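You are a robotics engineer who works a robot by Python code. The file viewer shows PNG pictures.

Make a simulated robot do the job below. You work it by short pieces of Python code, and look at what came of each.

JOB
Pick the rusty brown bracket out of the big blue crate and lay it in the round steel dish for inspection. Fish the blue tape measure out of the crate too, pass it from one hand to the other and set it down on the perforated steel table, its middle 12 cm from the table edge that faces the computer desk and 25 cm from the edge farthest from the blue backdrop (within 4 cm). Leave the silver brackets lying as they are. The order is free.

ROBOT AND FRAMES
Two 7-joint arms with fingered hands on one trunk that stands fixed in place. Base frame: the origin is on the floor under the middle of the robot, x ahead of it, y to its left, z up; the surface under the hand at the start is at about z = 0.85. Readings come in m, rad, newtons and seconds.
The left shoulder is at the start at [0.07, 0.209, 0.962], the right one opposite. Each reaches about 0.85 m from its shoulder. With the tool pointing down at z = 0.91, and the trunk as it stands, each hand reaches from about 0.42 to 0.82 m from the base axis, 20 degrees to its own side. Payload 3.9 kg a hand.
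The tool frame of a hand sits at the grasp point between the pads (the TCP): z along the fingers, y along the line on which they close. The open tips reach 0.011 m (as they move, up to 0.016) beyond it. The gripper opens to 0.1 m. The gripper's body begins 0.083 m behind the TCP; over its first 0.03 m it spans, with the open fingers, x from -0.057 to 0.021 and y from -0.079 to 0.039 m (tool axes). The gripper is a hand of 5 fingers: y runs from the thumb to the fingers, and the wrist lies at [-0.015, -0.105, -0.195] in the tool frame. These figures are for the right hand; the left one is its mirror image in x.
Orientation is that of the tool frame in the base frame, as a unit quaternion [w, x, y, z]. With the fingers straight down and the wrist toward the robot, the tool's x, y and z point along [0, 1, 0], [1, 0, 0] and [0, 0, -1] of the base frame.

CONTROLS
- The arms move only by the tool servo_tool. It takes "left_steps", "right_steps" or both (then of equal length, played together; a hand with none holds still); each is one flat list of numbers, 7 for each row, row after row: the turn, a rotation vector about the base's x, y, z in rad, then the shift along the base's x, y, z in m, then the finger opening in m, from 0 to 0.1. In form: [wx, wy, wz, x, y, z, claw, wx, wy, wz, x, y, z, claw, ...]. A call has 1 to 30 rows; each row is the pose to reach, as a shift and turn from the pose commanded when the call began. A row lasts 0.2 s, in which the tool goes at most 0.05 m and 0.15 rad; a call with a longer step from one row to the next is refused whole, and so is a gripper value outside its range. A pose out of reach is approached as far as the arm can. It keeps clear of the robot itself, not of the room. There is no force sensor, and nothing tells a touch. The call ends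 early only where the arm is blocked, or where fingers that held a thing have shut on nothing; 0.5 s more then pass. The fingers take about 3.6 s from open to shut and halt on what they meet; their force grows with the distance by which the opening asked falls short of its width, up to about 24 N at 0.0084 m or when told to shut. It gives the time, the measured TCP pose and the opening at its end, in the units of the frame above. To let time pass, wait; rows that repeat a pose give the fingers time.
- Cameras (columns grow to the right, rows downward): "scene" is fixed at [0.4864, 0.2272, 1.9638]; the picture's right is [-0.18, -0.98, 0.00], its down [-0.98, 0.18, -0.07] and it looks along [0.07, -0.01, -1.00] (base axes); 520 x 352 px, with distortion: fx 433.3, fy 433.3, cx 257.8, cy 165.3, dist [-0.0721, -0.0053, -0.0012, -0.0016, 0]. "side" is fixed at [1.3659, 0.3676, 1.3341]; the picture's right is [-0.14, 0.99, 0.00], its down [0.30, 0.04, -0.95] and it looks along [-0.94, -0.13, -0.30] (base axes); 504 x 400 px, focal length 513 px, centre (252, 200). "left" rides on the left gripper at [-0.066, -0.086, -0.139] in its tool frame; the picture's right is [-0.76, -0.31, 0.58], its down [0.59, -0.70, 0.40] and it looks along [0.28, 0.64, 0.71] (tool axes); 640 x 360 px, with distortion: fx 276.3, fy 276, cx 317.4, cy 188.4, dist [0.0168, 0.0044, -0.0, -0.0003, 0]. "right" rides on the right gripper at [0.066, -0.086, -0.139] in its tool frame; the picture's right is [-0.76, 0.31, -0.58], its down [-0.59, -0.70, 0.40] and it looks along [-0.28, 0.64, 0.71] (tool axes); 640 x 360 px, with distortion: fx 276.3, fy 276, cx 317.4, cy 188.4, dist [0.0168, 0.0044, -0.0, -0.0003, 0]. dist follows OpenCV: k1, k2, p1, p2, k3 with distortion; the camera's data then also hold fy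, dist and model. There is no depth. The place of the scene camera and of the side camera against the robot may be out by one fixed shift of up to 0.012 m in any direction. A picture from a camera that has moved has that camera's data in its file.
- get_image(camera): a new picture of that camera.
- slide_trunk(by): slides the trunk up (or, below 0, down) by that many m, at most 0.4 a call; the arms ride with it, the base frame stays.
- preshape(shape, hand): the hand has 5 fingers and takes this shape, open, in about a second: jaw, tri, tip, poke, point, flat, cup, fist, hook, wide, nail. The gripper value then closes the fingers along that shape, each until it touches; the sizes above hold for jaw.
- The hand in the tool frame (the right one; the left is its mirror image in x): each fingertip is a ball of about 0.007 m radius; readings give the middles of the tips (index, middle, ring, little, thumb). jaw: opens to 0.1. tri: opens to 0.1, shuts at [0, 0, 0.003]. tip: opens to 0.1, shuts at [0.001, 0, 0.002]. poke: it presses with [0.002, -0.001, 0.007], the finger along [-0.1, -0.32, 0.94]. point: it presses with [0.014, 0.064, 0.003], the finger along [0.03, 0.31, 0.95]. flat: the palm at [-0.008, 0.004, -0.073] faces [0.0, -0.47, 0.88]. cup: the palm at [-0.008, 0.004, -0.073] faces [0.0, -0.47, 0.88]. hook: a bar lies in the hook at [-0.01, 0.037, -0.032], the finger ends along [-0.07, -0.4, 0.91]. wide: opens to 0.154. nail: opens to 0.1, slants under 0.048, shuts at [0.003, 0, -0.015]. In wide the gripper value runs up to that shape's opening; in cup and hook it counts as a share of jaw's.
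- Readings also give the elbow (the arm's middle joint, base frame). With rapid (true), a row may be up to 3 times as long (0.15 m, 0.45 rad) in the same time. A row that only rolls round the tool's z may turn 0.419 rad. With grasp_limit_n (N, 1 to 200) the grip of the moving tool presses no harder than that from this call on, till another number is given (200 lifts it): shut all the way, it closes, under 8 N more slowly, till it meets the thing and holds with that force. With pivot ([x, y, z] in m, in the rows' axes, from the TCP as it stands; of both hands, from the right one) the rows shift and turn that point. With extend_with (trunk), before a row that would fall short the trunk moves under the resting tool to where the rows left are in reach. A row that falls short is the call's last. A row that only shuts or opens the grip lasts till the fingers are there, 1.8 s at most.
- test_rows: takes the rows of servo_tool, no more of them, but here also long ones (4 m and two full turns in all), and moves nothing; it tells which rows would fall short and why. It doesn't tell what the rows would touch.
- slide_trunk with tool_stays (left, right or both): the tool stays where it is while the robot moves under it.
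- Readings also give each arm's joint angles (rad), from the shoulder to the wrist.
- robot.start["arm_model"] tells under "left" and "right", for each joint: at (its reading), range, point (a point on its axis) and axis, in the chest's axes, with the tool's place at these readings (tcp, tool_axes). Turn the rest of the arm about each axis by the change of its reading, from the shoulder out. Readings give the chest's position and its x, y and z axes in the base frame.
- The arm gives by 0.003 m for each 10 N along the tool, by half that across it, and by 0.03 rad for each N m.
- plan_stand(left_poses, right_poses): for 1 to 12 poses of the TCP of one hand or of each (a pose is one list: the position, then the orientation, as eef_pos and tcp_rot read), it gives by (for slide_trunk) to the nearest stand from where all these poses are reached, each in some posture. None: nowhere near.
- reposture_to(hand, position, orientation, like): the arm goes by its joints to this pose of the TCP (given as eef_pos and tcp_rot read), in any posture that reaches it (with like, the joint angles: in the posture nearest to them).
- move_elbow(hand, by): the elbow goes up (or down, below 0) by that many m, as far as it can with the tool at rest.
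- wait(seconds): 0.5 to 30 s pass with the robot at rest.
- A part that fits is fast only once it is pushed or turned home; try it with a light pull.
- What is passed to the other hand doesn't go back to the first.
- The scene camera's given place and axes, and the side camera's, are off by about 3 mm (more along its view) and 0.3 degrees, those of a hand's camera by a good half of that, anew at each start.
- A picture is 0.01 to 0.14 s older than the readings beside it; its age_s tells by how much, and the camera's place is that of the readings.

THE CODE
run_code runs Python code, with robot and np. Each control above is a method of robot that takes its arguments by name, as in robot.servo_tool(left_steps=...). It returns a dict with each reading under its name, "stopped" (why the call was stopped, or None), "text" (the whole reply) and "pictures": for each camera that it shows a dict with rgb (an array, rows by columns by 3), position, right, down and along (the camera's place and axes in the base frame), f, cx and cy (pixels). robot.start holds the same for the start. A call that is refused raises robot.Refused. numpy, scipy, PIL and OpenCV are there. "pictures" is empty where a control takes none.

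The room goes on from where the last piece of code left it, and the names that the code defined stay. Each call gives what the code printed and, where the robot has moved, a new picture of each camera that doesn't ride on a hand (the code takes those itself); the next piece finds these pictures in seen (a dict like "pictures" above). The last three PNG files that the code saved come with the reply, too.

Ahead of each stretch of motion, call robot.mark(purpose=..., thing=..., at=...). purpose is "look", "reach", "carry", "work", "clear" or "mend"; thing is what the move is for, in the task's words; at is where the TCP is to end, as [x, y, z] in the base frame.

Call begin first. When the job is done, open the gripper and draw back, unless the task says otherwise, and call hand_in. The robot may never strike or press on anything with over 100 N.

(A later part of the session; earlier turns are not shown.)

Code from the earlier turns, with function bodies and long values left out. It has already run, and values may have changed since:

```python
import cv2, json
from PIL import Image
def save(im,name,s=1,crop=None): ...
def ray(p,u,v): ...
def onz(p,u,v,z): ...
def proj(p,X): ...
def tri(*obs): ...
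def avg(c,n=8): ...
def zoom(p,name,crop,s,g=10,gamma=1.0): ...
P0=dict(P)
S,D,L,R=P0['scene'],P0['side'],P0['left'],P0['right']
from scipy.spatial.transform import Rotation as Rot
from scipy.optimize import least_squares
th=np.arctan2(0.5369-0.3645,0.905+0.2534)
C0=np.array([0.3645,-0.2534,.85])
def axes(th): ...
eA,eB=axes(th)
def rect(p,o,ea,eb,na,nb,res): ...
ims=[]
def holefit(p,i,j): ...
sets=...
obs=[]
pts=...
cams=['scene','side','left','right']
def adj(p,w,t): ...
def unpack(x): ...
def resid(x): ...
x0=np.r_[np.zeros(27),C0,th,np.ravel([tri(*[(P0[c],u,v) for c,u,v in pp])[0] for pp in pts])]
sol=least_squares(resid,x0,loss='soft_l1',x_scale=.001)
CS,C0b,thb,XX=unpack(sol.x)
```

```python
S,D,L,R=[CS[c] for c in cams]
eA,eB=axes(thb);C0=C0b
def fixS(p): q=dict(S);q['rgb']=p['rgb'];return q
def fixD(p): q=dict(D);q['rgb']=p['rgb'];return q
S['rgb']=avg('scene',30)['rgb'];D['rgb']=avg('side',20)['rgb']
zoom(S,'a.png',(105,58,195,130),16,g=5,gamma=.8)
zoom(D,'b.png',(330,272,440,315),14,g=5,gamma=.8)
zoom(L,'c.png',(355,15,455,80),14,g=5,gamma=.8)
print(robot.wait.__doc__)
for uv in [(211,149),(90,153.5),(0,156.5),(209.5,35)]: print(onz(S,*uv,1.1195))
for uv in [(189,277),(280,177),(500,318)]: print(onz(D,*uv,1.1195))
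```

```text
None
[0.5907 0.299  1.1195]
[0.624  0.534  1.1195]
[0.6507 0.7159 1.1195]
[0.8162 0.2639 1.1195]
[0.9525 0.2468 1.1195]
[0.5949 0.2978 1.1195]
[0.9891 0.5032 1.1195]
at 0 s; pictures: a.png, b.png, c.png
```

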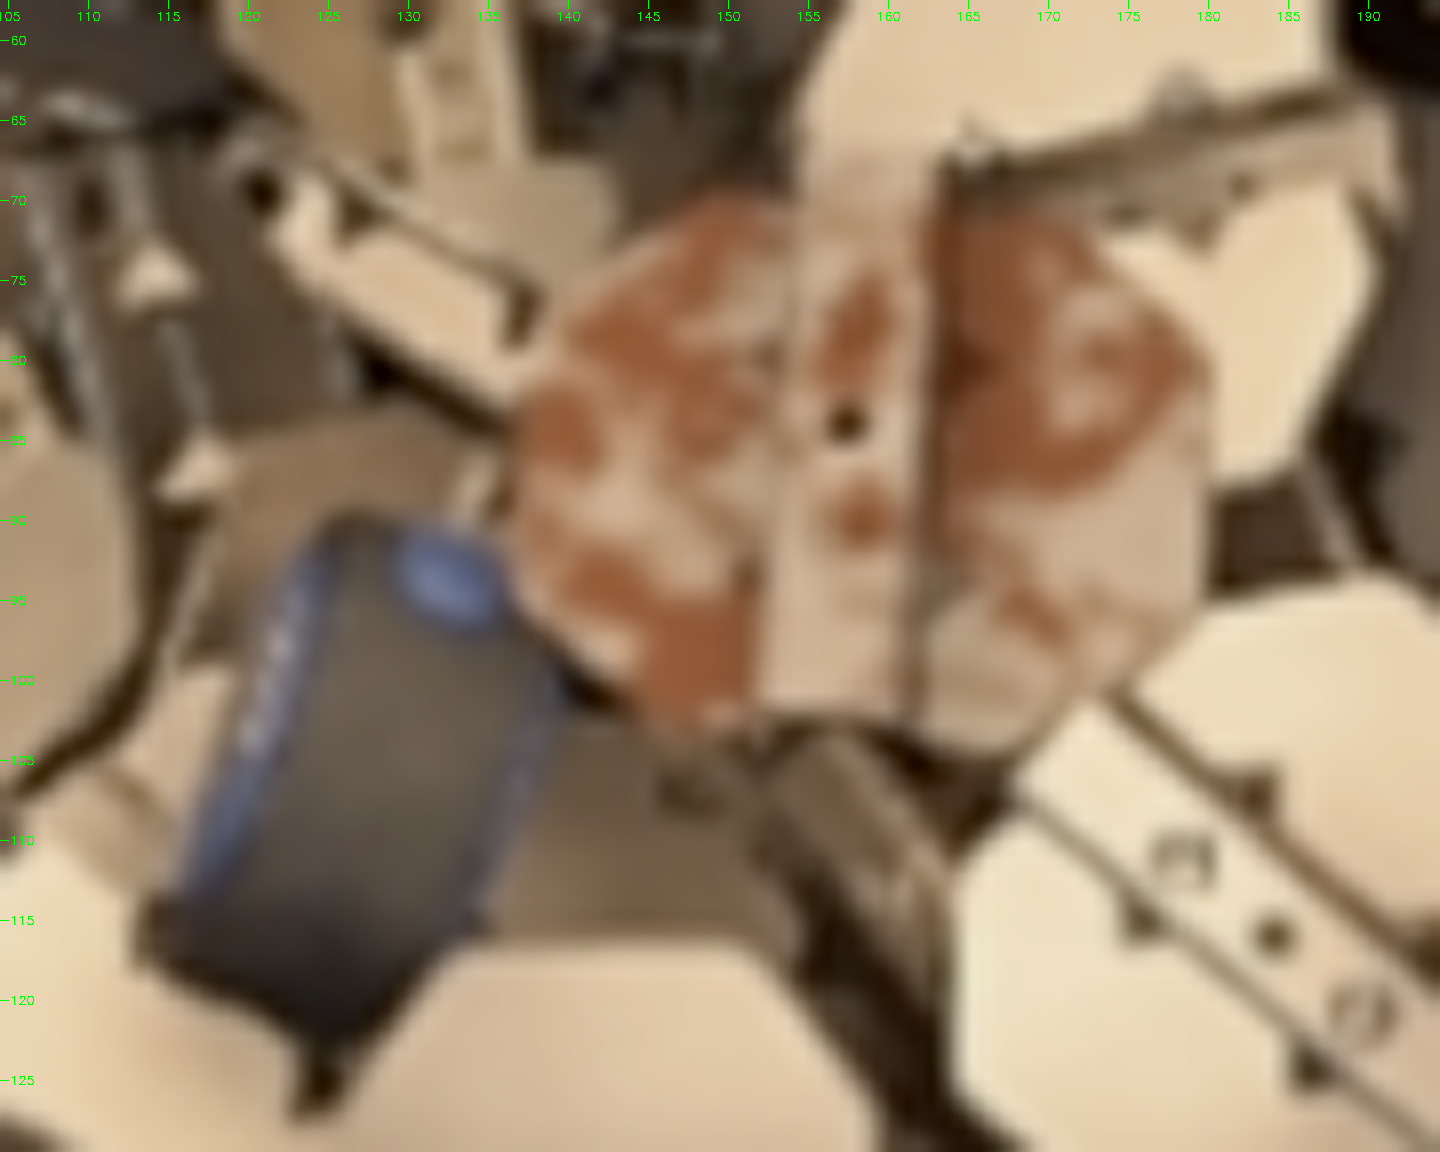

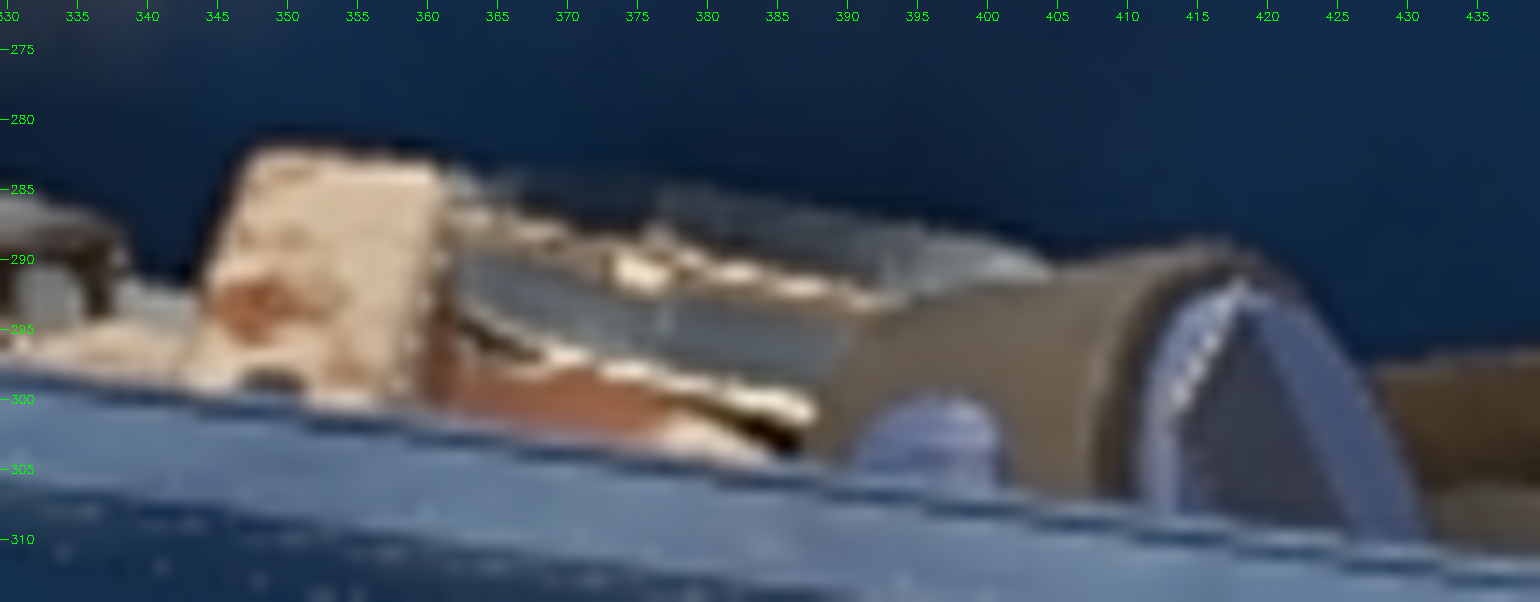

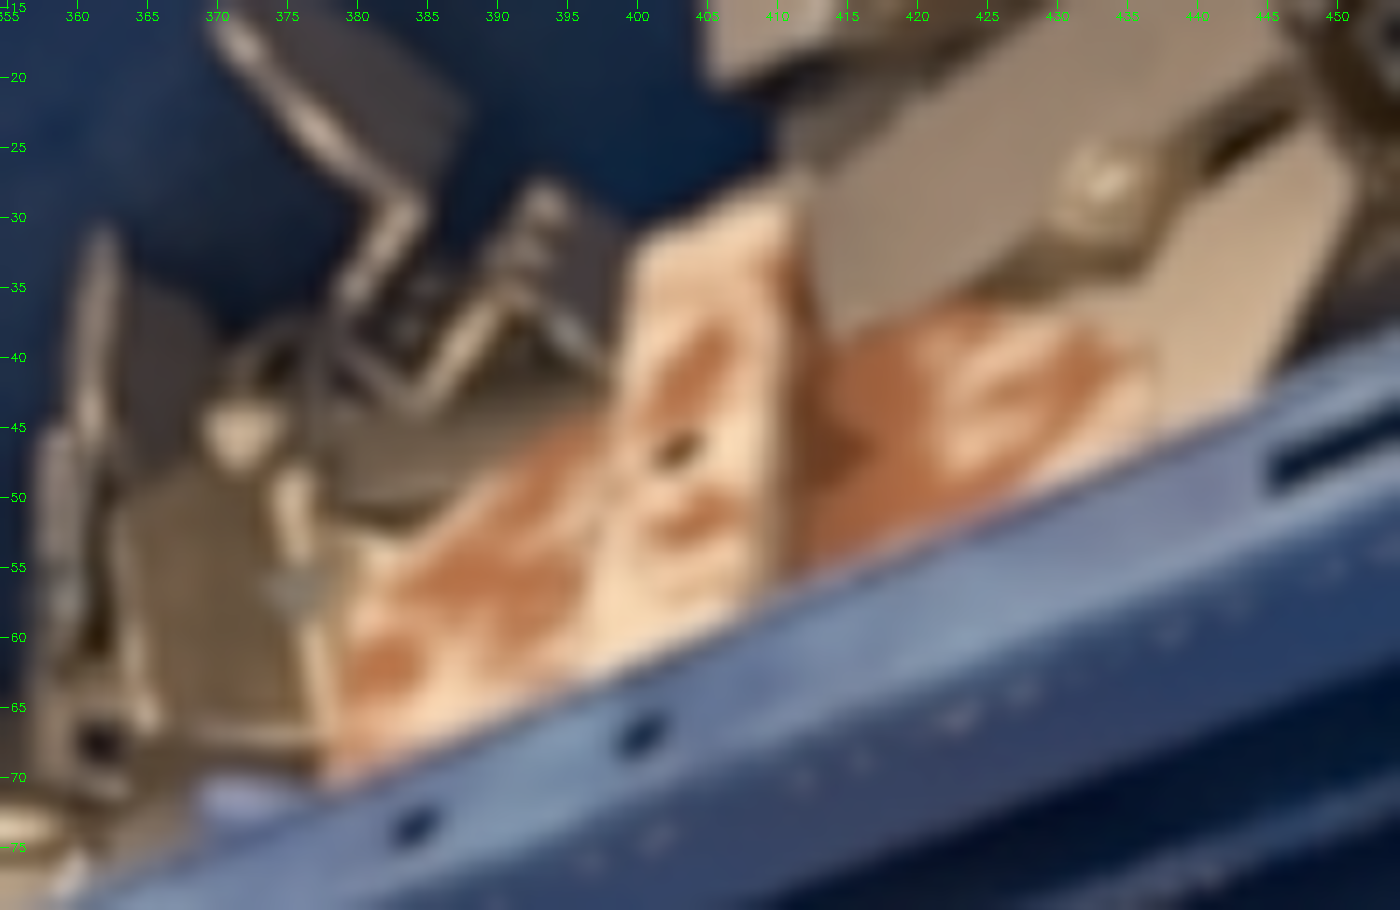

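```python
nr=tri((S,160.4,102.3),(D,347.3,281.6));nl=tri((S,152,102),(D,361.3,283))
fl=tri((S,154.6,66.8),(L,399.8,31.7));fr=tri((S,163,67.2),(L,411,27.2))
for a in (nr,nl,fl,fr):print(a)
print('wing R far',tri((S,180.2,80),(L,436.5,38.7)),'wing L far',tri((S,137,81),(L,380.5,56)))
print('btn',tri((S,132.5,93.8),(D,396,303.5)),tri((S,132,92.5),(L,372,71.5)))
# sample bracket for dims
am=robot.start['arm_model']
def fk(h,q,chest):
    m=am[h];T=np.eye(4);pts=[];axs=[]
    for k in range(7):
        p=np.array(m['point'][k]);a=np.array(m['axis'][k]);a=a/np.linalg.norm(a)
        pts.append(T[:3,:3]@p+T[:3,3]+chest);axs.append(T[:3,:3]@a)
        Rk=cv2.Rodrigues(a*(q[k]-m['at'][k]))[0];Tk=np.eye(4);Tk[:3,:3]=Rk;Tk[:3,3]=p-Rk@p;T=T@Tk
    return T[:3,:3]@np.array(m['tcp'])+T[:3,3]+chest,T[:3,:3]@np.array(m['tool_axes']).T,np.array(pts),np.array(axs)
ch=np.array(robot.start['chest position'])
for h in('left','right'):
    p,Rm,pt,ax=fk(h,am[h]['at'],ch);print(p,(pt[4:]-p)@Rm,ax[4:]@Rm)
    q=np.array(am[h]['at']);
    for e in (0.035,.2,.4,.6,1.): 
        q[3]=e;p,Rm,pt,ax=fk(h,q,ch);print(e,np.linalg.norm(pt[5]-pt[1]))
```

```text
(array([0.7269, 0.4015, 1.013 ]), [np.float64(0.00019003201614325925), np.float64(0.00019003201614336543)])
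(array([0.7307, 0.4196, 1.014 ]), [np.float64(0.0002365883628583578), np.float64(0.00023658836285828374)])
(array([0.8094, 0.402 , 1.0114]), [np.float64(8.178921746375202e-05), np.float64(8.178921746362949e-05)])
(array([0.8053, 0.3836, 1.0108]), [np.float64(2.7104697595426042e-05), np.float64(2.710469759553413e-05)])
wing R far (array([0.7764, 0.3535, 0.9877]), [np.float64(0.00018288059271445015), np.float64(0.00018288059271449916)]) wing L far (array([0.7869, 0.4454, 1.0042]), [np.float64(0.0020506236506366575), np.float64(0.0020506236506365977)])
btn (array([0.7601, 0.4622, 1.0029]), [np.float64(3.856182802267792e-05), np.float64(3.856182802256561e-05)]) (array([0.7639, 0.4635, 1.0006]), [np.float64(2.07497582916064e-05), np.float64(2.0749758291591378e-05)])
[0.3925 0.4398 1.1912] [[ 0.1075 -0.2012 -0.0086]
 [ 0.015  -0.1052 -0.1949]
 [ 0.015  -0.0721 -0.151 ]] [[ 0.404  -0.4189  0.8132]
 [ 0.7053 -0.7023 -0.097 ]
 [-0.     -0.6018 -0.7986]]
0.035 0.6259975539420348
0.2 0.6278722801924832
0.4 0.6244538444766232
0.6 0.6148342469884546
1.0 0.5774457666197242
[ 0.5989 -0.0015  1.1802] [[-0.0234 -0.3042 -0.0819]
 [-0.0151 -0.1052 -0.195 ]
 [-0.015  -0.0721 -0.1511]] [[ 0.0367  0.8688 -0.4938]
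 [-0.7293  0.6739  0.1185]
 [-0.      0.6018  0.7987]]
0.035 0.6259567510864621
0.2 0.6278383440926544
0.4 0.624428523050258
0.6 0.6148177766081836
1.0 0.5774473414395975
at 0 s; pictures: none, as the robot has not moved
```

```python
def overlay(p,items,s=3,crop=None,gamma=1):
    im=p['rgb'];x0=y0=0
    if crop: x0,y0=crop[:2];im=im[crop[1]:crop[3],crop[0]:crop[2]]
    if gamma!=1: im=(255*(im/255.)**gamma).astype(np.uint8)
    im=cv2.resize(im,None,fx=s,fy=s,interpolation=cv2.INTER_CUBIC).copy()
    for X,col in items:
        uv=((proj(p,X)-[x0,y0]+.5)*s).round().astype(np.int32)
        if len(uv)==1: cv2.circle(im,tuple(map(int,uv[0])),3,col,-1)
        else: cv2.polylines(im,[uv],False,col,1,cv2.LINE_AA)
    return im
it=[]
for h in('left','right'):
    p,Rm,pt,ax=fk(h,am[h]['at'],ch)
    it.append((np.vstack([pt,p]),(255,255,0)))
    for k in range(7): it.append((pt[k],(255,0,0)));it.append((np.array([pt[k]-.05*ax[k],pt[k]+.05*ax[k]]),(0,255,0)))
Image.fromarray(overlay(S,it,4,(320,40,520,352))).save('a.png')
Image.fromarray(overlay(D,it,3,(0,0,504,230))).save('b.png')
```

```text
at 0 s; pictures: a.png, b.png
```

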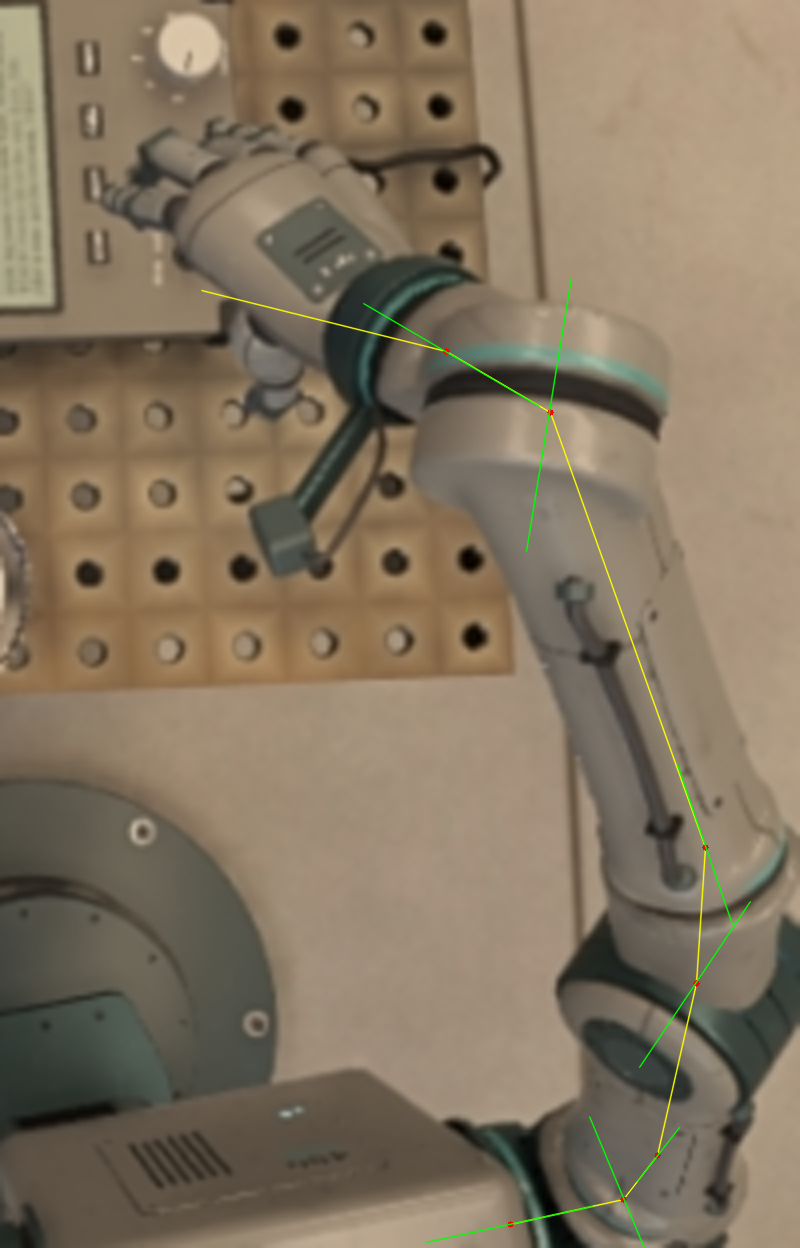

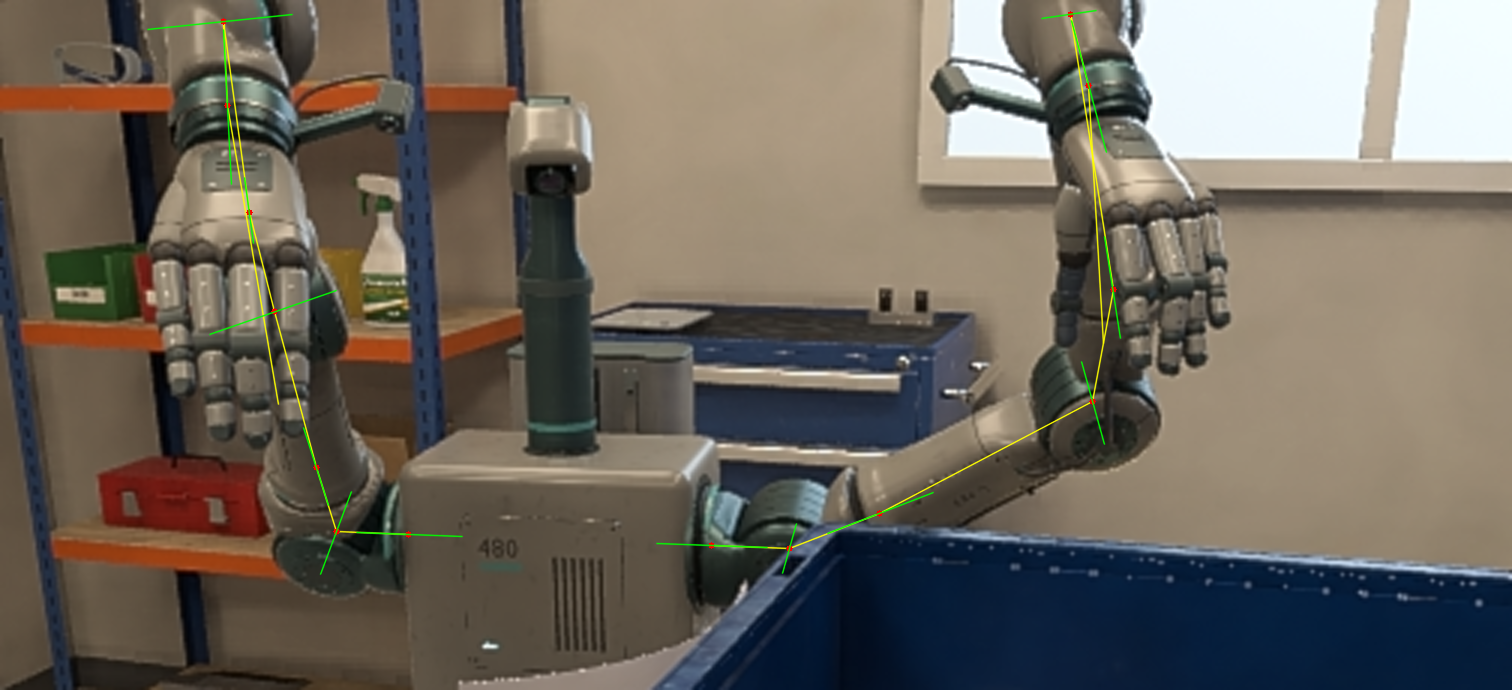

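```python
def q2R(q): return Rot.from_quat([q[1],q[2],q[3],q[0]]).as_matrix()
def R2q(Rm): q=Rot.from_matrix(Rm).as_quat();return [float(q[3]),float(q[0]),float(q[1]),float(q[2])]
R0=np.array([[0,1,0],[1,0,0],[0,0,-1.]]).T
def rv(a,deg): a=np.array(a,float);return Rot.from_rotvec(a/np.linalg.norm(a)*np.radians(deg)).as_matrix()
def tool(yaw,pitch=0,roll=0):
    # yaw of tool y; pitch>0: z leans toward tool y; roll>0: z leans toward -x of the tool
    return rv([0,0,1],yaw)@R0@rv([1,0,0],-pitch)@rv([0,1,0],-roll)
KC=np.array([0.592,0.2985,0])
def cratedist(X):
    X=np.atleast_2d(X);l=np.stack([(X-KC)@eA,(X-KC)@eB,X[:,2]],1);d=[]
    for lo,hi in [([-.018,-.018,.85],[0,.583,1.12]),([-.018,-.018,.85],[.383,0,1.12]),([.365,-.018,.85],[.383,.583,1.12]),([-.018,.565,.85],[.383,.583,1.12])]:
        d.append(np.linalg.norm(np.maximum(0,np.maximum(np.array(lo)-l,l-np.array(hi))),axis=1))
    return np.min(d,0)
def spheres(h,q,chest):
    p,Rm,pt,ax=fk(h,q,chest);s=1 if h=='left' else -1
    o=[('wrist',pt[5],.055),('elbow',pt[3],.06)]
    for t in np.linspace(0,1,14): o.append(('fore',pt[4]+(pt[5]-pt[4])*t,.04))
    o+=handsph(h,p,Rm);return o
def handsph(h,p,Rm):
    s=1 if h=='left' else -1
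    return [(n,p+Rm@(np.array(c)*[s,1,1]),r) for n,c,r in [('cuff',[.015,-.072,-.151],.034),('cuff',[.015,-.055,-.128],.034),('cam',[-.069,-.093,-.147],.022),('stalk',[-.035,-.075,-.14],.012),('palm',[.017,-.02,-.095],.04),('palm',[.017,.01,-.07],.042)]]
def ik(h,p,Rm,q0,chest,elz=None,w=0.003):
    lo,hi=np.array(am[h]['range']).T
    def f(q):
        pp,RR,pt,ax=fk(h,q,chest)
        r=np.r_[pp-p,.2*cv2.Rodrigues(RR@Rm.T)[0].ravel(),w*(q-q0)]
        if elz is not None: r=np.r_[r,.1*(pt[3][2]-elz)]
        return r
    s=least_squares(f,np.clip(q0,lo+1e-4,hi-1e-4),bounds=(lo,hi))
    return s.x,np.linalg.norm(s.fun[:6])
def clear(h,q,chest):
    o=spheres(h,q,chest);d=cratedist([a[1] for a in o])-[a[2] for a in o];k=d.argmin();return o[k][0],round(float(d[k]),3)
chU=ch+[0,0,.236]
qL=np.array(am['left']['at']);qR=np.array(am['right']['at'])
for dz in np.linspace(0,.236,6):
    qL,e=ik('left',np.array(robot.start['left_eef_pos']),q2R(robot.start['left_tcp_rot']),qL,ch+[0,0,dz])
    qR,e=ik('right',np.array(robot.start['right_eef_pos']),q2R(robot.start['right_tcp_rot']),qR,ch+[0,0,dz])
print(qL,qR)
for nm,p,Rm in [('tape%d'%a,[.735,.474,.998],tool(60,a)) for a in (0,5,10,15,20)]+[('br%d'%a,[.768,.4017,1.007],tool(77,3,a)) for a in (10,15,20)]:
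    for elz in (1.12,1.2,1.28):
        q,e=ik('left',np.array(p),Rm,qL,chU,elz);print(nm,elz,q.round(2),round(e,4),fk('left',q,chU)[2][3].round(3),clear('left',q,chU))
r=robot.plan_stand(left_poses=[[.735,.474,.998]+R2q(tool(60,8)),[.768,.4017,1.007]+R2q(tool(77,3,15))]);print(r)
```

```text
[2.8517 1.8532 1.0767 2.1387 0.3849 2.3748 2.832 ] [ 2.7026  0.0454  0.492   1.5103 -0.1881 -0.7275  0.3889]
tape0 1.12 [ 1.62  0.43 -0.15  0.03  2.86  1.29  3.  ] 0.0955 [0.331 0.331 1.182] ('cuff', 0.023)
tape0 1.2 [ 1.62  0.43 -0.15  0.03  2.86  1.29  3.  ] 0.0955 [0.331 0.331 1.183] ('cuff', 0.023)
tape0 1.28 [ 1.62  0.43 -0.15  0.03  2.86  1.29  3.  ] 0.0955 [0.331 0.331 1.183] ('cuff', 0.023)
tape5 1.12 [ 1.62  0.43 -0.14  0.03  2.86  1.23  3.  ] 0.1021 [0.332 0.33  1.181] ('cuff', 0.025)
tape5 1.2 [ 1.62  0.43 -0.14  0.03  2.86  1.23  3.  ] 0.1021 [0.332 0.33  1.181] ('cuff', 0.026)
tape5 1.28 [ 1.62  0.43 -0.14  0.03  2.86  1.23  3.  ] 0.1021 [0.332 0.33  1.181] ('cuff', 0.026)
tape10 1.12 [ 1.61  0.43 -0.13  0.03  2.86  1.17  3.  ] 0.1095 [0.332 0.33  1.179] ('cuff', 0.028)
tape10 1.2 [ 1.61  0.42 -0.13  0.03  2.86  1.17  3.  ] 0.1095 [0.332 0.329 1.18 ] ('cuff', 0.028)
tape10 1.28 [ 1.61  0.42 -0.13  0.03  2.86  1.18  3.  ] 0.1095 [0.332 0.329 1.18 ] ('cuff', 0.028)
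tape15 1.12 [ 1.6   0.43 -0.1   0.03  2.86  1.11  3.  ] 0.1176 [0.332 0.329 1.177] ('cuff', 0.029)
tape15 1.2 [ 1.6   0.42 -0.11  0.03  2.86  1.11  3.  ] 0.1176 [0.332 0.329 1.178] ('cuff', 0.03)
tape15 1.28 [ 1.61  0.42 -0.11  0.03  2.86  1.11  3.  ] 0.1176 [0.332 0.329 1.178] ('cuff', 0.03)
tape20 1.12 [ 1.59  0.43 -0.08  0.03  2.86  1.03  3.  ] 0.1262 [0.332 0.329 1.175] ('wrist', 0.027)
tape20 1.2 [ 1.59  0.43 -0.08  0.03  2.86  1.03  3.  ] 0.1262 [0.332 0.329 1.175] ('wrist', 0.028)
tape20 1.28 [ 1.6   0.43 -0.08  0.03  2.86  1.04  3.  ] 0.1262 [0.332 0.329 1.175] ('cuff', 0.029)
br10 1.12 [1.61 0.42 0.12 0.03 2.86 1.2  3.  ] 0.1708 [0.336 0.321 1.179] ('cuff', 0.036)
br10 1.2 [1.61 0.42 0.12 0.03 2.86 1.21 3.  ] 0.1708 [0.336 0.321 1.179] ('cuff', 0.037)
br10 1.28 [1.61 0.42 0.12 0.03 2.86 1.21 3.  ] 0.1708 [0.336 0.321 1.18 ] ('cuff', 0.037)
br15 1.12 [ 2.97  1.59 -0.2   1.78  2.86 -0.46  3.  ] 0.243 [0.096 0.495 1.181] ('palm', -0.012)
br15 1.2 [ 2.97  1.58 -0.2   1.78  2.86 -0.45  3.  ] 0.243 [0.097 0.495 1.183] ('palm', -0.012)
br15 1.28 [ 2.97  1.58 -0.2   1.78  2.86 -0.45  3.  ] 0.243 [0.097 0.495 1.185] ('palm', -0.012)
br20 1.12 [ 2.97  1.65 -0.18  1.79  2.86 -0.49  3.  ] 0.232 [0.093 0.494 1.164] ('palm', -0.011)
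br20 1.2 [ 2.97  1.65 -0.18  1.79  2.86 -0.49  3.  ] 0.232 [0.094 0.494 1.166] ('palm', -0.012)
br20 1.28 [ 2.97  1.64 -0.18  1.78  2.86 -0.48  3.  ] 0.232 [0.094 0.494 1.169] ('palm', -0.012)
{'stopped': None, 'text': 'by: None', 'by': None, 'pictures': {}}
at 0 s; pictures: scene, side
```

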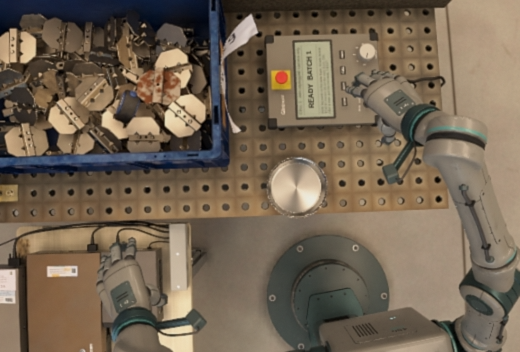

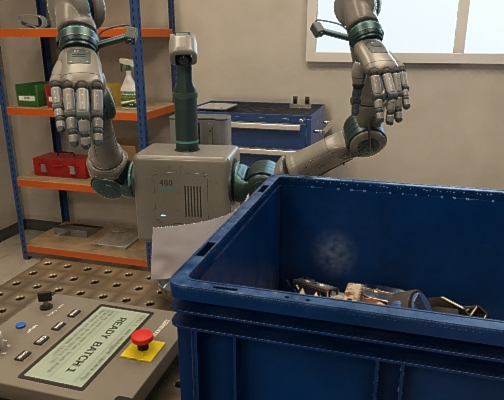

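```python
rng=np.random.default_rng(0)
def multi(h,p,Rm,chest,n=30,elz=None):
    lo,hi=np.array(am[h]['range']).T;out=[]
    for _ in range(n):
        q,e=ik(h,np.array(p),Rm,rng.uniform(lo,hi),chest,elz,w=1e-4)
        if e<1e-3: out.append(q)
    return out
for nm,p,Rm in [('tape',[.735,.474,.998],tool(60,8)),('br',[.768,.4017,1.007],tool(77,3,15))]:
    print(nm,robot.plan_stand(left_poses=[p+R2q(Rm)])['by'])
    for q in sorted(multi('left',p,Rm,chU,25),key=lambda q:(q[5]>0,q[2])): print(q.round(2),fk('left',q,chU)[2][3].round(3),clear('left',q,chU))
```

```text
tape None
[ 1.85  0.06 -0.6   0.69  0.12 -0.81  1.22] [0.352 0.242 1.254] ('wrist', 0.023)
[ 1.83  0.52  0.68  0.69 -1.29 -1.17  1.67] [0.326 0.334 1.243] ('wrist', 0.023)
[ 1.82  0.53  0.72  0.69 -1.33 -1.18  1.67] [0.326 0.336 1.24 ] ('wrist', 0.023)
[ 1.79  0.56  0.83  0.69 -1.4  -1.22  1.68] [0.324 0.341 1.235] ('wrist', 0.023)
[ 1.77  0.57  0.9   0.69 -1.46 -1.24  1.69] [0.323 0.343 1.231] ('wrist', 0.023)
[ 1.52  0.64  1.62  0.69 -1.93 -1.45  1.66] [0.319 0.355 1.186] ('fore', 0.018)
[ 1.47  0.63  1.74  0.69 -2.   -1.48  1.65] [0.318 0.355 1.178] ('fore', 0.016)
[ 1.64 -0.09 -1.3   0.69 -2.53  0.91 -2.69] [0.359 0.209 1.209] ('wrist', 0.023)
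[ 1.67 -0.08 -1.19  0.69 -2.65  0.88 -2.65] [0.359 0.212 1.217] ('wrist', 0.023)
[ 1.69 -0.07 -1.16  0.69 -2.69  0.88 -2.63] [0.359 0.213 1.219] ('wrist', 0.023)
[ 1.92  0.27 -0.05  0.69  2.05  0.91 -2.13] [0.341 0.285 1.265] ('wrist', 0.023)
[ 1.92  0.3   0.04  0.69  1.94  0.94 -2.11] [0.339 0.292 1.264] ('wrist', 0.023)
[ 1.84  0.51  0.66  0.69  1.22  1.16 -2.11] [0.327 0.333 1.243] ('wrist', 0.023)
[ 1.61  0.63  1.37  0.69  0.58  1.39 -2.25] [0.319 0.354 1.201] ('fore', 0.021)
[ 1.39  0.62  1.95  0.69  0.11  1.52 -2.42] [0.319 0.352 1.165] ('fore', 0.012)
[ 1.3   0.57  2.24  0.69 -0.13  1.56 -2.51] [0.32  0.343 1.147] ('fore', 0.007)
[ 1.26  0.54  2.36  0.69 -0.23  1.58 -2.55] [0.321 0.339 1.14 ] ('fore', 0.005)
[ 1.25  0.53  2.41  0.69 -0.27  1.58 -2.56] [0.322 0.336 1.137] ('fore', 0.004)
br None
[ 1.43 -0.12 -1.97  0.57  1.85 -1.26  1.48] [0.358 0.199 1.169] ('wrist', 0.013)
[ 1.79 -0.03 -0.67  0.57  0.31 -0.99  1.67] [0.356 0.217 1.238] ('wrist', 0.013)
[ 1.84  0.07 -0.31  0.57 -0.13 -1.01  1.81] [0.354 0.237 1.248] ('wrist', 0.013)
[ 1.86  0.14 -0.08  0.57 -0.4  -1.05  1.89] [0.351 0.25  1.25 ] ('wrist', 0.013)
[ 1.86  0.14 -0.07  0.57 -0.41 -1.05  1.89] [0.351 0.251 1.25 ] ('wrist', 0.013)
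[ 1.86  0.15 -0.04  0.57 -0.44 -1.05  1.9 ] [0.351 0.252 1.25 ] ('wrist', 0.013)
[ 1.58  0.46  1.48  0.56 -1.76 -1.48  2.09] [0.341 0.309 1.197] ('wrist', 0.013)
[ 1.44  0.44  1.95  0.56 -2.12 -1.58  2.04] [0.341 0.306 1.173] ('wrist', 0.013)
[ 1.42  0.44  2.    0.56 -2.15 -1.59  2.04] [0.341 0.305 1.17 ] ('wrist', 0.013)
[ 1.56 -0.15 -1.54  0.56 -2.39  1.13 -2.28] [0.359 0.195 1.194] ('wrist', 0.013)
[ 1.6  -0.14 -1.42  0.56 -2.51  1.1  -2.25] [0.359 0.195 1.201] ('wrist', 0.013)
[ 1.84  0.28  0.38  0.56  1.63  1.17 -1.77] [0.347 0.277 1.245] ('wrist', 0.013)
[ 1.73  0.41  0.94  0.56  1.03  1.34 -1.81] [0.343 0.3   1.224] ('wrist', 0.013)
[ 1.64  0.45  1.29  0.56  0.7   1.43 -1.87] [0.341 0.307 1.207] ('wrist', 0.013)
[ 1.62  0.46  1.35  0.56  0.64  1.45 -1.88] [0.341 0.308 1.204] ('wrist', 0.013)
[ 1.58  0.46  1.47  0.56  0.53  1.48 -1.91] [0.341 0.309 1.198] ('wrist', 0.013)
[ 1.38  0.42  2.15  0.56 -0.09  1.61 -2.09] [0.342 0.301 1.163] ('wrist', 0.013)
at 0 s; pictures: scene, side
```

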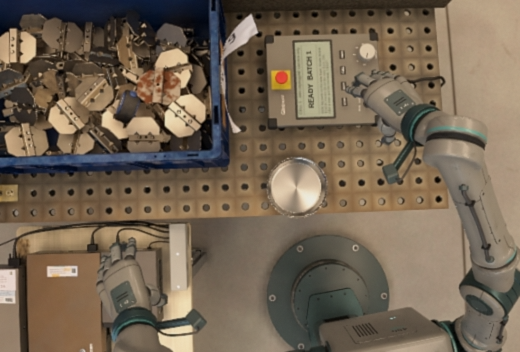

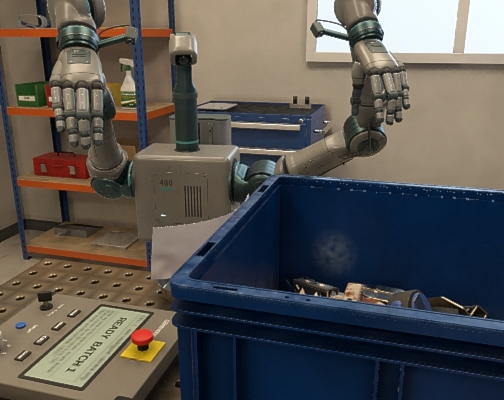

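```python
def wr(h,p,Rm): return np.array(p)+Rm@np.array([.015 if h=='left' else -.015,-.105,-.195])
for nm,p,Rm in [('tape',[.735,.474,.998],tool(60,8)),('br',[.768,.4017,1.007],tool(77,3,15)),('st',[.735,.474,.998],tool(20,8))]:
    for dx,dz in [(0,0),(-.02,0),(-.05,0),(-.1,0),(0,-.1),(0,-.2)]:
        pp=np.array(p)+[dx,0,dz];w=wr('left',pp,Rm)
        print(nm,dx,dz,np.hypot(w[0]-.07,w[1]-.207).round(3),w[2].round(3),robot.plan_stand(left_poses=[list(pp)+R2q(Rm)])['text'])
cmd={h:[np.array(robot.start[h+'_eef_pos']),q2R(robot.start[h+'_tcp_rot']),.1] for h in('left','right')}
def row(h,p,Rm,o): return list(Rot.from_matrix(Rm@cmd[h][1].T).as_rotvec())+list(np.array(p)-cmd[h][0])+[float(o)]
print(robot.test_rows(left_steps=row('left',[.735,.474,.998],tool(60,8),.1))['text'])
print(robot.test_rows(left_steps=row('left',[.735,.474,.998-.236],tool(60,8),.1))['text'])
print(robot.test_rows(left_steps=row('left',[.768,.4017,1.007-.236],tool(77,3,15),.1))['text'])
```

```text
tape 0 0 0.608 1.176 by: None
tape -0.02 0 0.589 1.176 by: 0.2
tape -0.05 0 0.56 1.176 by: 0.2
tape -0.1 0 0.512 1.176 by: 0.2
tape 0 -0.1 0.608 1.076 by: None
tape 0 -0.2 0.608 0.976 by: None
br 0 0 0.617 1.186 by: None
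br -0.02 0 0.597 1.186 by: None
br -0.05 0 0.567 1.186 by: 0.2
br -0.1 0 0.518 1.186 by: 0.2
br 0 -0.1 0.617 1.086 by: None
br 0 -0.2 0.617 0.986 by: None
st 0 0 0.586 1.176 by: 0.2
st -0.02 0 0.568 1.176 by: 0.2
st -0.05 0 0.541 1.176 by: 0.2
st -0.1 0 0.496 1.176 by: 0.2
st 0 -0.1 0.586 1.076 by: 0.1
st 0 -0.2 0.586 0.976 by: 0.0
left hand would fall short: row 1 (row 1: joint 3, 7 at its end (1 is at the shoulder); short by 0.073 m and 0.122 rad; the last pose is in reach with the trunk moved by 0.1 m; with extend_with the robot looks for a place from which the rows are in reach)
left fingertips at the last pose, as now bent (base frame): [[0.768, 0.518, 1.007], [0.755, 0.529, 1.003], [0.74, 0.538, 1.007], [0.724, 0.539, 1.027], [0.708, 0.425, 0.988]]
left hand would fall short: row 1 (row 1: joint 3, 7 at its end (1 is at the shoulder); short by 0.271 m and 0.332 rad; another posture of the arm reaches the last pose; with extend_with the robot looks for a place from which the rows are in reach)
left fingertips at the last pose, as now bent (base frame): [[0.768, 0.518, 0.771], [0.755, 0.529, 0.767], [0.74, 0.538, 0.771], [0.724, 0.539, 0.791], [0.708, 0.425, 0.752]]
left hand would fall short: row 1 (row 1: joint 3, 7 at its end (1 is at the shoulder); short by 0.319 m and 0.559 rad; another posture of the arm reaches the last pose; with extend_with the robot looks for a place from which the rows are in reach)
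left fingertips at the last pose, as now bent (base frame): [[0.787, 0.454, 0.777], [0.773, 0.46, 0.768], [0.756, 0.465, 0.768], [0.735, 0.465, 0.784], [0.757, 0.345, 0.766]]
at 0 s; pictures: scene, side
```

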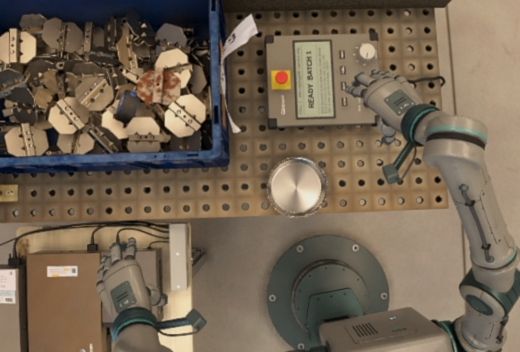

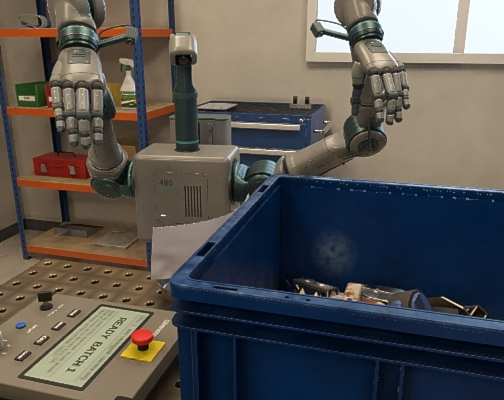

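```python
qs=np.array(am['left']['at'])
pv=np.array([.63,.46,1.23]);Rv=tool(48,8)
for elz in (1.28,1.34,1.39):
    qv,e=ik('left',pv,Rv,np.array([2.1,.6,.7,.9,-1.3,-1.4,1.6]),chU,elz,w=1e-4)
    print(elz,qv.round(2),e,fk('left',qv,chU)[2][3])
    for t in np.linspace(0,1,9):
        q=qs+(qv-qs)*t;p,Rm,pt,ax=fk('left',q,chU);print('  ',p.round(3),Rm[:,2].round(2),clear('left',q,chU))
for uv in [(0,75),(0,145),(140,148),(85,175)]: print(ray(L,*uv)[1])
```

```text
1.28 [ 2.08  1.02  1.46  1.31 -1.49 -1.89  1.61] 6.72746366069512e-08 [0.225  0.4377 1.28  ]
   [0.392 0.44  1.427] [ 0.  0. -1.] ('palm', 0.385)
   [0.439 0.559 1.49 ] [ 0.07  0.68 -0.73] ('palm', 0.425)
   [0.461 0.6   1.606] [-0.01  1.   -0.05] ('cam', 0.414)
   [0.491 0.539 1.706] [-0.04  0.74  0.67] ('fore', 0.418)
   [0.548 0.415 1.724] [0.08 0.07 0.99] ('fore', 0.388)
   [0.62  0.303 1.634] [ 0.33 -0.61  0.72] ('fore', 0.356)
   [0.676 0.271 1.471] [ 0.52 -0.85  0.  ] ('palm', 0.292)
   [0.681 0.338 1.311] [ 0.45 -0.53 -0.71] ('palm', 0.19)
   [0.63 0.46 1.23] [ 0.09  0.1  -0.99] ('palm', 0.139)
1.34 [ 2.49  0.91  0.81  1.31 -1.29 -1.61  1.57] 6.945390901905645e-08 [0.2034 0.4215 1.34  ]
   [0.392 0.44  1.427] [ 0.  0. -1.] ('palm', 0.385)
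   [0.435 0.557 1.482] [ 0.03  0.66 -0.75] ('palm', 0.418)
   [0.457 0.602 1.59 ] [-0.05  0.99 -0.09] ('cam', 0.409)
   [0.493 0.551 1.689] [-0.06  0.78  0.63] ('fore', 0.424)
   [0.557 0.435 1.713] [0.12 0.13 0.98] ('wrist', 0.389)
   [0.634 0.323 1.631] [ 0.41 -0.53  0.74] ('wrist', 0.352)
   [0.687 0.285 1.472] [ 0.59 -0.81  0.03] ('palm', 0.293)
   [0.687 0.343 1.312] [ 0.49 -0.52 -0.7 ] ('palm', 0.191)
   [0.63 0.46 1.23] [ 0.09  0.1  -0.99] ('palm', 0.139)
1.39 [ 2.69  0.7   0.37  1.31 -1.08 -1.34  1.47] 1.8244288630575676e-08 [0.1935 0.3855 1.39  ]
   [0.392 0.44  1.427] [ 0.  0. -1.] ('palm', 0.385)
   [0.435 0.548 1.476] [-0.01  0.65 -0.76] ('palm', 0.411)
   [0.463 0.59  1.576] [-0.09  0.99 -0.12] ('cam', 0.402)
   [0.505 0.544 1.672] [-0.06  0.8   0.6 ] ('cam', 0.415)
   [0.575 0.434 1.699] [0.16 0.18 0.97] ('wrist', 0.378)
   [0.653 0.327 1.623] [ 0.47 -0.48  0.74] ('wrist', 0.341)
   [0.704 0.287 1.47 ] [ 0.65 -0.76  0.04] ('palm', 0.291)
   [0.696 0.342 1.312] [ 0.52 -0.5  -0.69] ('palm', 0.192)
   [0.63 0.46 1.23] [ 0.09  0.1  -0.99] ('palm', 0.139)
[0.5323 0.8448 0.0548]
[ 0.4044  0.9145 -0.007 ]
[ 0.5072  0.827  -0.2425]
[ 0.3995  0.9014 -0.1673]
at 0 s; pictures: none, as the robot has not moved
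```

```python
from scipy.spatial.transform import Slerp
def simpath(h,q,chest,wps,n=8,show=True):
    p0,Ra,_,_=fk(h,q,chest)
    for p1,Rb in wps:
        sl=Slerp([0,1],Rot.from_matrix([Ra,Rb]));em=0;cm=('',9);m6=9
        for t in np.linspace(0,1,n+1)[1:]:
            q,e=ik(h,p0+(np.array(p1)-p0)*t,sl(t).as_matrix(),q,chest,w=.002);em=max(em,e);c=clear(h,q,chest);cm=min(cm,c,key=lambda a:a[1]);m6=min(m6,abs(q[5]))
        if show: print(np.round(p1,3),q.round(2),'err',round(em,4),cm,'elb',fk(h,q,chest)[2][3].round(2),'min|q6|',round(m6,2))
        p0,Ra=np.array(p1),Rb
    return q
TGT=C0+.12*eA+.25*eB;print(TGT)
for yawH,H in [(60,[.54,.06,1.10]),(50,[.54,.08,1.10]),(70,[.54,.05,1.08])]:
    RL=tool(yawH,-15);RR=np.stack([-RL[:,2],-RL[:,0],RL[:,1]],1)
    print('yaw',yawH)
    simpath('left',qv,chU,[([.72,.47,1.12],tool(60,8)),([.735,.474,.998],tool(60,8)),([.69,.44,1.2],tool(60,8)),([.55,.25,1.2],tool(60,0)),(H,RL),([.55,.25,1.2],tool(60,0)),([.73,.4,1.17],tool(77,3,15)),([.768,.4017,1.007],tool(77,3,15)),([.73,.4,1.17],tool(77,3,15)),([.5,.2,1.17],tool(40,3,15)),([.488,.128,.87],tool(20,3,15))])
    simpath('right',qR,chU,[(np.array(H)-.1*RR[:,2],RR),(H,RR),(TGT+[0,0,.1],tool(20)),(TGT+[0,0,.02],tool(20))])
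```

```text
[ 0.5216 -0.0234  0.8485]
yaw 60
[0.72 0.47 1.12] [ 2.14  0.47  0.43  0.78 -1.   -1.27  1.58] err 0.0 ('palm', 0.07) elb [0.31 0.33 1.32] min|q6| 1.26
[0.735 0.474 0.998] [ 1.89  0.43  0.39  0.69 -1.06 -1.06  1.63] err 0.0 ('wrist', 0.023) elb [0.33 0.32 1.26] min|q6| 1.06
[0.69 0.44 1.2 ] [ 2.37  0.46  0.41  0.94 -0.94 -1.42  1.64] err 0.0 ('wrist', 0.04) elb [0.27 0.33 1.37] min|q6| 1.1
[0.55 0.25 1.2 ] [ 2.83  0.37  0.43  1.69 -0.66 -1.59  2.14] err 0.0 ('palm', 0.108) elb [0.18 0.3  1.45] min|q6| 1.44
[0.54 0.06 1.1 ] [ 2.56  0.1   0.64  1.58 -0.41 -1.49  2.32] err 0.0 ('palm', 0.099) elb [0.25 0.22 1.43] min|q6| 1.49
[0.55 0.25 1.2 ] [ 2.81  0.41  0.46  1.69 -0.68 -1.63  2.17] err 0.0 ('palm', 0.099) elb [0.18 0.31 1.45] min|q6| 1.51
[0.73 0.4  1.17] [ 2.23  0.37  0.43  0.81 -0.85 -1.41  2.02] err 0.0 ('palm', 0.091) elb [0.3  0.3  1.34] min|q6| 1.41
[0.768 0.402 1.007] [ 1.83  0.29  0.41  0.57 -0.9  -1.18  2.02] err 0.0 ('wrist', 0.013) elb [0.35 0.28 1.24] min|q6| 1.18
[0.73 0.4  1.17] [ 2.23  0.36  0.42  0.81 -0.84 -1.41  2.02] err 0.0 ('wrist', 0.033) elb [0.3  0.3  1.34] min|q6| 1.19
[0.5  0.2  1.17] [ 2.97  0.83  0.56  2.21 -1.16 -1.4   2.24] err 0.0 ('palm', 0.072) elb [0.13 0.41 1.4 ] min|q6| 1.21
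[0.488 0.128 0.87 ] [ 2.07  0.69  0.54  2.24 -2.35 -1.11  2.77] err 0.0 ('palm', 0.076) elb [0.29 0.38 1.29] min|q6| 1.11
[ 0.492 -0.024  1.126] [ 2.69  0.45  0.39  2.51 -0.37  1.14  0.56] err 0.0053 ('palm', 0.285) elb [ 0.21 -0.32  1.42] min|q6| 0.11
[0.54 0.06 1.1 ] [ 2.41  0.23  0.63  2.24 -0.21  1.22  0.46] err 0.0 ('palm', 0.255) elb [ 0.28 -0.26  1.39] min|q6| 1.17
[ 0.522 -0.023  0.949] [ 2.58 -0.24  0.29  2.01 -0.2   0.14  0.17] err 0.0 ('palm', 0.265) elb [ 0.24 -0.13  1.42] min|q6| 0.14
[ 0.522 -0.023  0.869] [ 2.35 -0.34  0.21  1.93 -0.22  0.33  0.13] err 0.0 ('palm', 0.279) elb [ 0.28 -0.11  1.37] min|q6| 0.16
yaw 50
[0.72 0.47 1.12] [ 2.14  0.47  0.43  0.78 -1.   -1.27  1.58] err 0.0 ('palm', 0.07) elb [0.31 0.33 1.32] min|q6| 1.26
[0.735 0.474 0.998] [ 1.89  0.43  0.39  0.69 -1.06 -1.06  1.63] err 0.0 ('wrist', 0.023) elb [0.33 0.32 1.26] min|q6| 1.06
[0.69 0.44 1.2 ] [ 2.37  0.46  0.41  0.94 -0.94 -1.42  1.64] err 0.0 ('wrist', 0.04) elb [0.27 0.33 1.37] min|q6| 1.1
[0.55 0.25 1.2 ] [ 2.83  0.37  0.43  1.69 -0.66 -1.59  2.14] err 0.0 ('palm', 0.108) elb [0.18 0.3  1.45] min|q6| 1.44
[0.54 0.08 1.1 ] [ 2.57  0.21  0.65  1.65 -0.54 -1.42  2.15] err 0.0 ('palm', 0.095) elb [0.24 0.25 1.43] min|q6| 1.42
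[0.55 0.25 1.2 ] [ 2.75  0.51  0.58  1.69 -0.74 -1.76  2.26] err 0.0 ('palm', 0.095) elb [0.19 0.33 1.43] min|q6| 1.45
[0.73 0.4  1.17] [ 2.2   0.42  0.57  0.81 -0.96 -1.48  2.06] err 0.0 ('palm', 0.091) elb [0.3  0.31 1.34] min|q6| 1.48
[0.768 0.402 1.007] [ 1.81  0.33  0.56  0.56 -1.04 -1.22  2.05] err 0.0 ('wrist', 0.013) elb [0.35 0.29 1.24] min|q6| 1.22
[0.73 0.4  1.17] [ 2.2   0.42  0.57  0.81 -0.96 -1.48  2.06] err 0.0 ('wrist', 0.033) elb [0.3  0.31 1.34] min|q6| 1.24
[0.5  0.2  1.17] [ 2.97  0.83  0.56  2.21 -1.16 -1.41  2.24] err 0.0 ('palm', 0.072) elb [0.13 0.41 1.4 ] min|q6| 1.39
[0.488 0.128 0.87 ] [ 2.07  0.7   0.54  2.24 -2.35 -1.11  2.77] err 0.0 ('palm', 0.076) elb [0.29 0.38 1.29] min|q6| 1.11
[0.478 0.006 1.126] [ 2.81 -0.01  0.59  2.51  0.07  1.31  0.73] err 0.0056 ('palm', 0.282) elb [ 0.19 -0.19  1.46] min|q6| 0.02
[0.54 0.08 1.1 ] [ 2.57 -0.14  0.65  2.18  0.15  1.28  0.63] err 0.0 ('palm', 0.232) elb [ 0.24 -0.15  1.42] min|q6| 1.28
[ 0.522 -0.023  0.949] [ 2.59 -0.25  0.28  2.01 -0.3   0.14  0.28] err 0.0 ('palm', 0.246) elb [ 0.24 -0.13  1.42] min|q6| 0.14
[ 0.522 -0.023  0.869] [ 2.36 -0.38  0.2   1.93 -0.3   0.33  0.24] err 0.0 ('palm', 0.279) elb [ 0.28 -0.1   1.37] min|q6| 0.17
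yaw 70
[0.72 0.47 1.12] [ 2.14  0.47  0.43  0.78 -1.   -1.27  1.58] err 0.0 ('palm', 0.07) elb [0.31 0.33 1.32] min|q6| 1.26
[0.735 0.474 0.998] [ 1.89  0.43  0.39  0.69 -1.06 -1.06  1.63] err 0.0 ('wrist', 0.023) elb [0.33 0.32 1.26] min|q6| 1.06
[0.69 0.44 1.2 ] [ 2.37  0.46  0.41  0.94 -0.94 -1.42  1.64] err 0.0 ('wrist', 0.04) elb [0.27 0.33 1.37] min|q6| 1.1
[0.55 0.25 1.2 ] [ 2.83  0.37  0.43  1.69 -0.66 -1.59  2.14] err 0.0 ('palm', 0.108) elb [0.18 0.3  1.45] min|q6| 1.44
[0.54 0.05 1.08] [ 2.52  0.02  0.6   1.54 -0.33 -1.51  2.48] err 0.0 ('palm', 0.096) elb [0.26 0.2  1.42] min|q6| 1.51
[0.55 0.25 1.2 ] [ 2.83  0.37  0.42  1.69 -0.66 -1.59  2.14] err 0.0 ('palm', 0.096) elb [0.18 0.3  1.45] min|q6| 1.52
[0.73 0.4  1.17] [ 2.24  0.35  0.39  0.81 -0.81 -1.39  2.01] err 0.0 ('palm', 0.091) elb [0.3  0.3  1.35] min|q6| 1.39
[0.768 0.402 1.007] [ 1.84  0.27  0.36  0.57 -0.85 -1.16  2.01] err 0.0 ('wrist', 0.013) elb [0.35 0.28 1.25] min|q6| 1.16
[0.73 0.4  1.17] [ 2.25  0.32  0.32  0.81 -0.75 -1.36  1.99] err 0.0 ('wrist', 0.033) elb [0.3  0.29 1.35] min|q6| 1.17
[0.5  0.2  1.17] [ 2.97  0.83  0.56  2.21 -1.16 -1.4   2.24] err 0.0 ('palm', 0.072) elb [0.13 0.41 1.4 ] min|q6| 1.1
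[0.488 0.128 0.87 ] [ 2.07  0.69  0.54  2.24 -2.35 -1.11  2.77] err 0.0 ('palm', 0.076) elb [0.29 0.38 1.29] min|q6| 1.11
[ 0.507 -0.041  1.106] [ 2.5   0.9   0.41  2.42 -0.57  0.79  0.37] err 0.0 ('palm', 0.285) elb [ 0.2  -0.43  1.33] min|q6| 0.0
[0.54 0.05 1.08] [ 2.19  0.55  0.7   2.21 -0.46  1.    0.33] err 0.0 ('palm', 0.266) elb [ 0.29 -0.34  1.33] min|q6| 0.83
[ 0.522 -0.023  0.949] [ 2.58 -0.23  0.29  2.01 -0.14  0.13  0.1 ] err 0.0 ('palm', 0.274) elb [ 0.24 -0.14  1.42] min|q6| 0.13
[ 0.522 -0.023  0.869] [ 2.34 -0.32  0.22  1.93 -0.17  0.32  0.06] err 0.0 ('palm', 0.279) elb [ 0.28 -0.11  1.37] min|q6| 0.16
at 0 s; pictures: none, as the robot has not moved
```

```python
def upd(r,sync=()):
    global st
    st=r
    for h in sync: cmd[h]=[np.array(r[h+'_eef_pos']),q2R(r[h+'_tcp_rot']),cmd[h][2]]
    print(r['text'])
robot.mark(purpose='reach',thing='blue tape measure',at=[.735,.474,.998])
upd(robot.slide_trunk(by=.23,tool_stays='right'),('left','right'))
upd(robot.preshape(shape='tri',hand='left'))
L1=avg('left');save(L1['rgb'],'l.png',2)
```

```text
clock: 3.9
left_eef_pos: [0.3932, 0.4421, 1.4221]
left_tcp_rot: [0.0, 0.556, 0.831, 0.0]
left_opening: 0.0995
left_shape: jaw
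left_fingertips: [[-0.0066, 0.0554, -0.0002], [0.0112, 0.0575, 0.0035], [0.0284, 0.0574, -0.0007], [0.0433, 0.0539, -0.0214], [0.0008, -0.0578, 0.003]]
left_joint angles: [2.958, 1.129, 1.169, 1.377, 0.503, 2.616, 2.519]
left_elbow: [0.1062, 0.4593, 1.3346]
right_eef_pos: [0.5984, -0.0, 1.18]
right_tcp_rot: [-0.001, 0.557, 0.831, 0.0]
right_opening: 0.1
right_shape: jaw
right_fingertips: [[0.006, 0.0552, -0.0001], [-0.0111, 0.0575, 0.0045], [-0.0282, 0.0562, 0.0], [-0.0429, 0.0532, -0.0206], [0.0, -0.0581, 0.0035]]
right_joint angles: [2.71, 0.049, 0.49, 1.499, -0.171, -0.749, 0.38]
right_elbow: [0.2167, -0.2081, 1.4409]
trunk travel left (down, up): [-0.834, 0.006]
chest position: [0.0008, 0.0014, 1.1918]
chest axes: [[1.0, 0.0, 0.0], [0.0, 1.0, -0.0001], [0.0, 0.0001, 1.0]]
clock: 4.8
left_eef_pos: [0.3931, 0.4421, 1.4219]
left_tcp_rot: [0.001, 0.555, 0.832, 0.0]
left_opening: 0.0995
left_shape: tri
left_fingertips: [[-0.0081, 0.0547, -0.0001], [0.0091, 0.0573, 0.004], [0.024, -0.015, -0.0342], [0.0345, -0.0143, -0.0421], [0.0008, -0.0578, 0.003]]
left_joint angles: [2.958, 1.131, 1.171, 1.379, 0.501, 2.615, 2.519]
left_elbow: [0.1062, 0.4593, 1.3346]
right_eef_pos: [0.5992, -0.0003, 1.1801]
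right_tcp_rot: [0.0, 0.557, 0.831, 0.001]
right_opening: 0.1
right_shape: jaw
right_fingertips: [[0.006, 0.0552, -0.0001], [-0.0111, 0.0575, 0.0045], [-0.0282, 0.0562, 0.0], [-0.0429, 0.0532, -0.0206], [0.0, -0.0581, 0.0035]]
right_joint angles: [2.71, 0.049, 0.492, 1.497, -0.171, -0.75, 0.38]
right_elbow: [0.2147, -0.2082, 1.4417]
trunk travel left (down, up): [-0.834, 0.006]
chest position: [0.0008, 0.0013, 1.1918]
chest axes: [[1.0, 0.0, 0.0], [0.0, 1.0, 0.0], [0.0, 0.0, 1.0]]
at 5 s; pictures: scene, side, l.png
```

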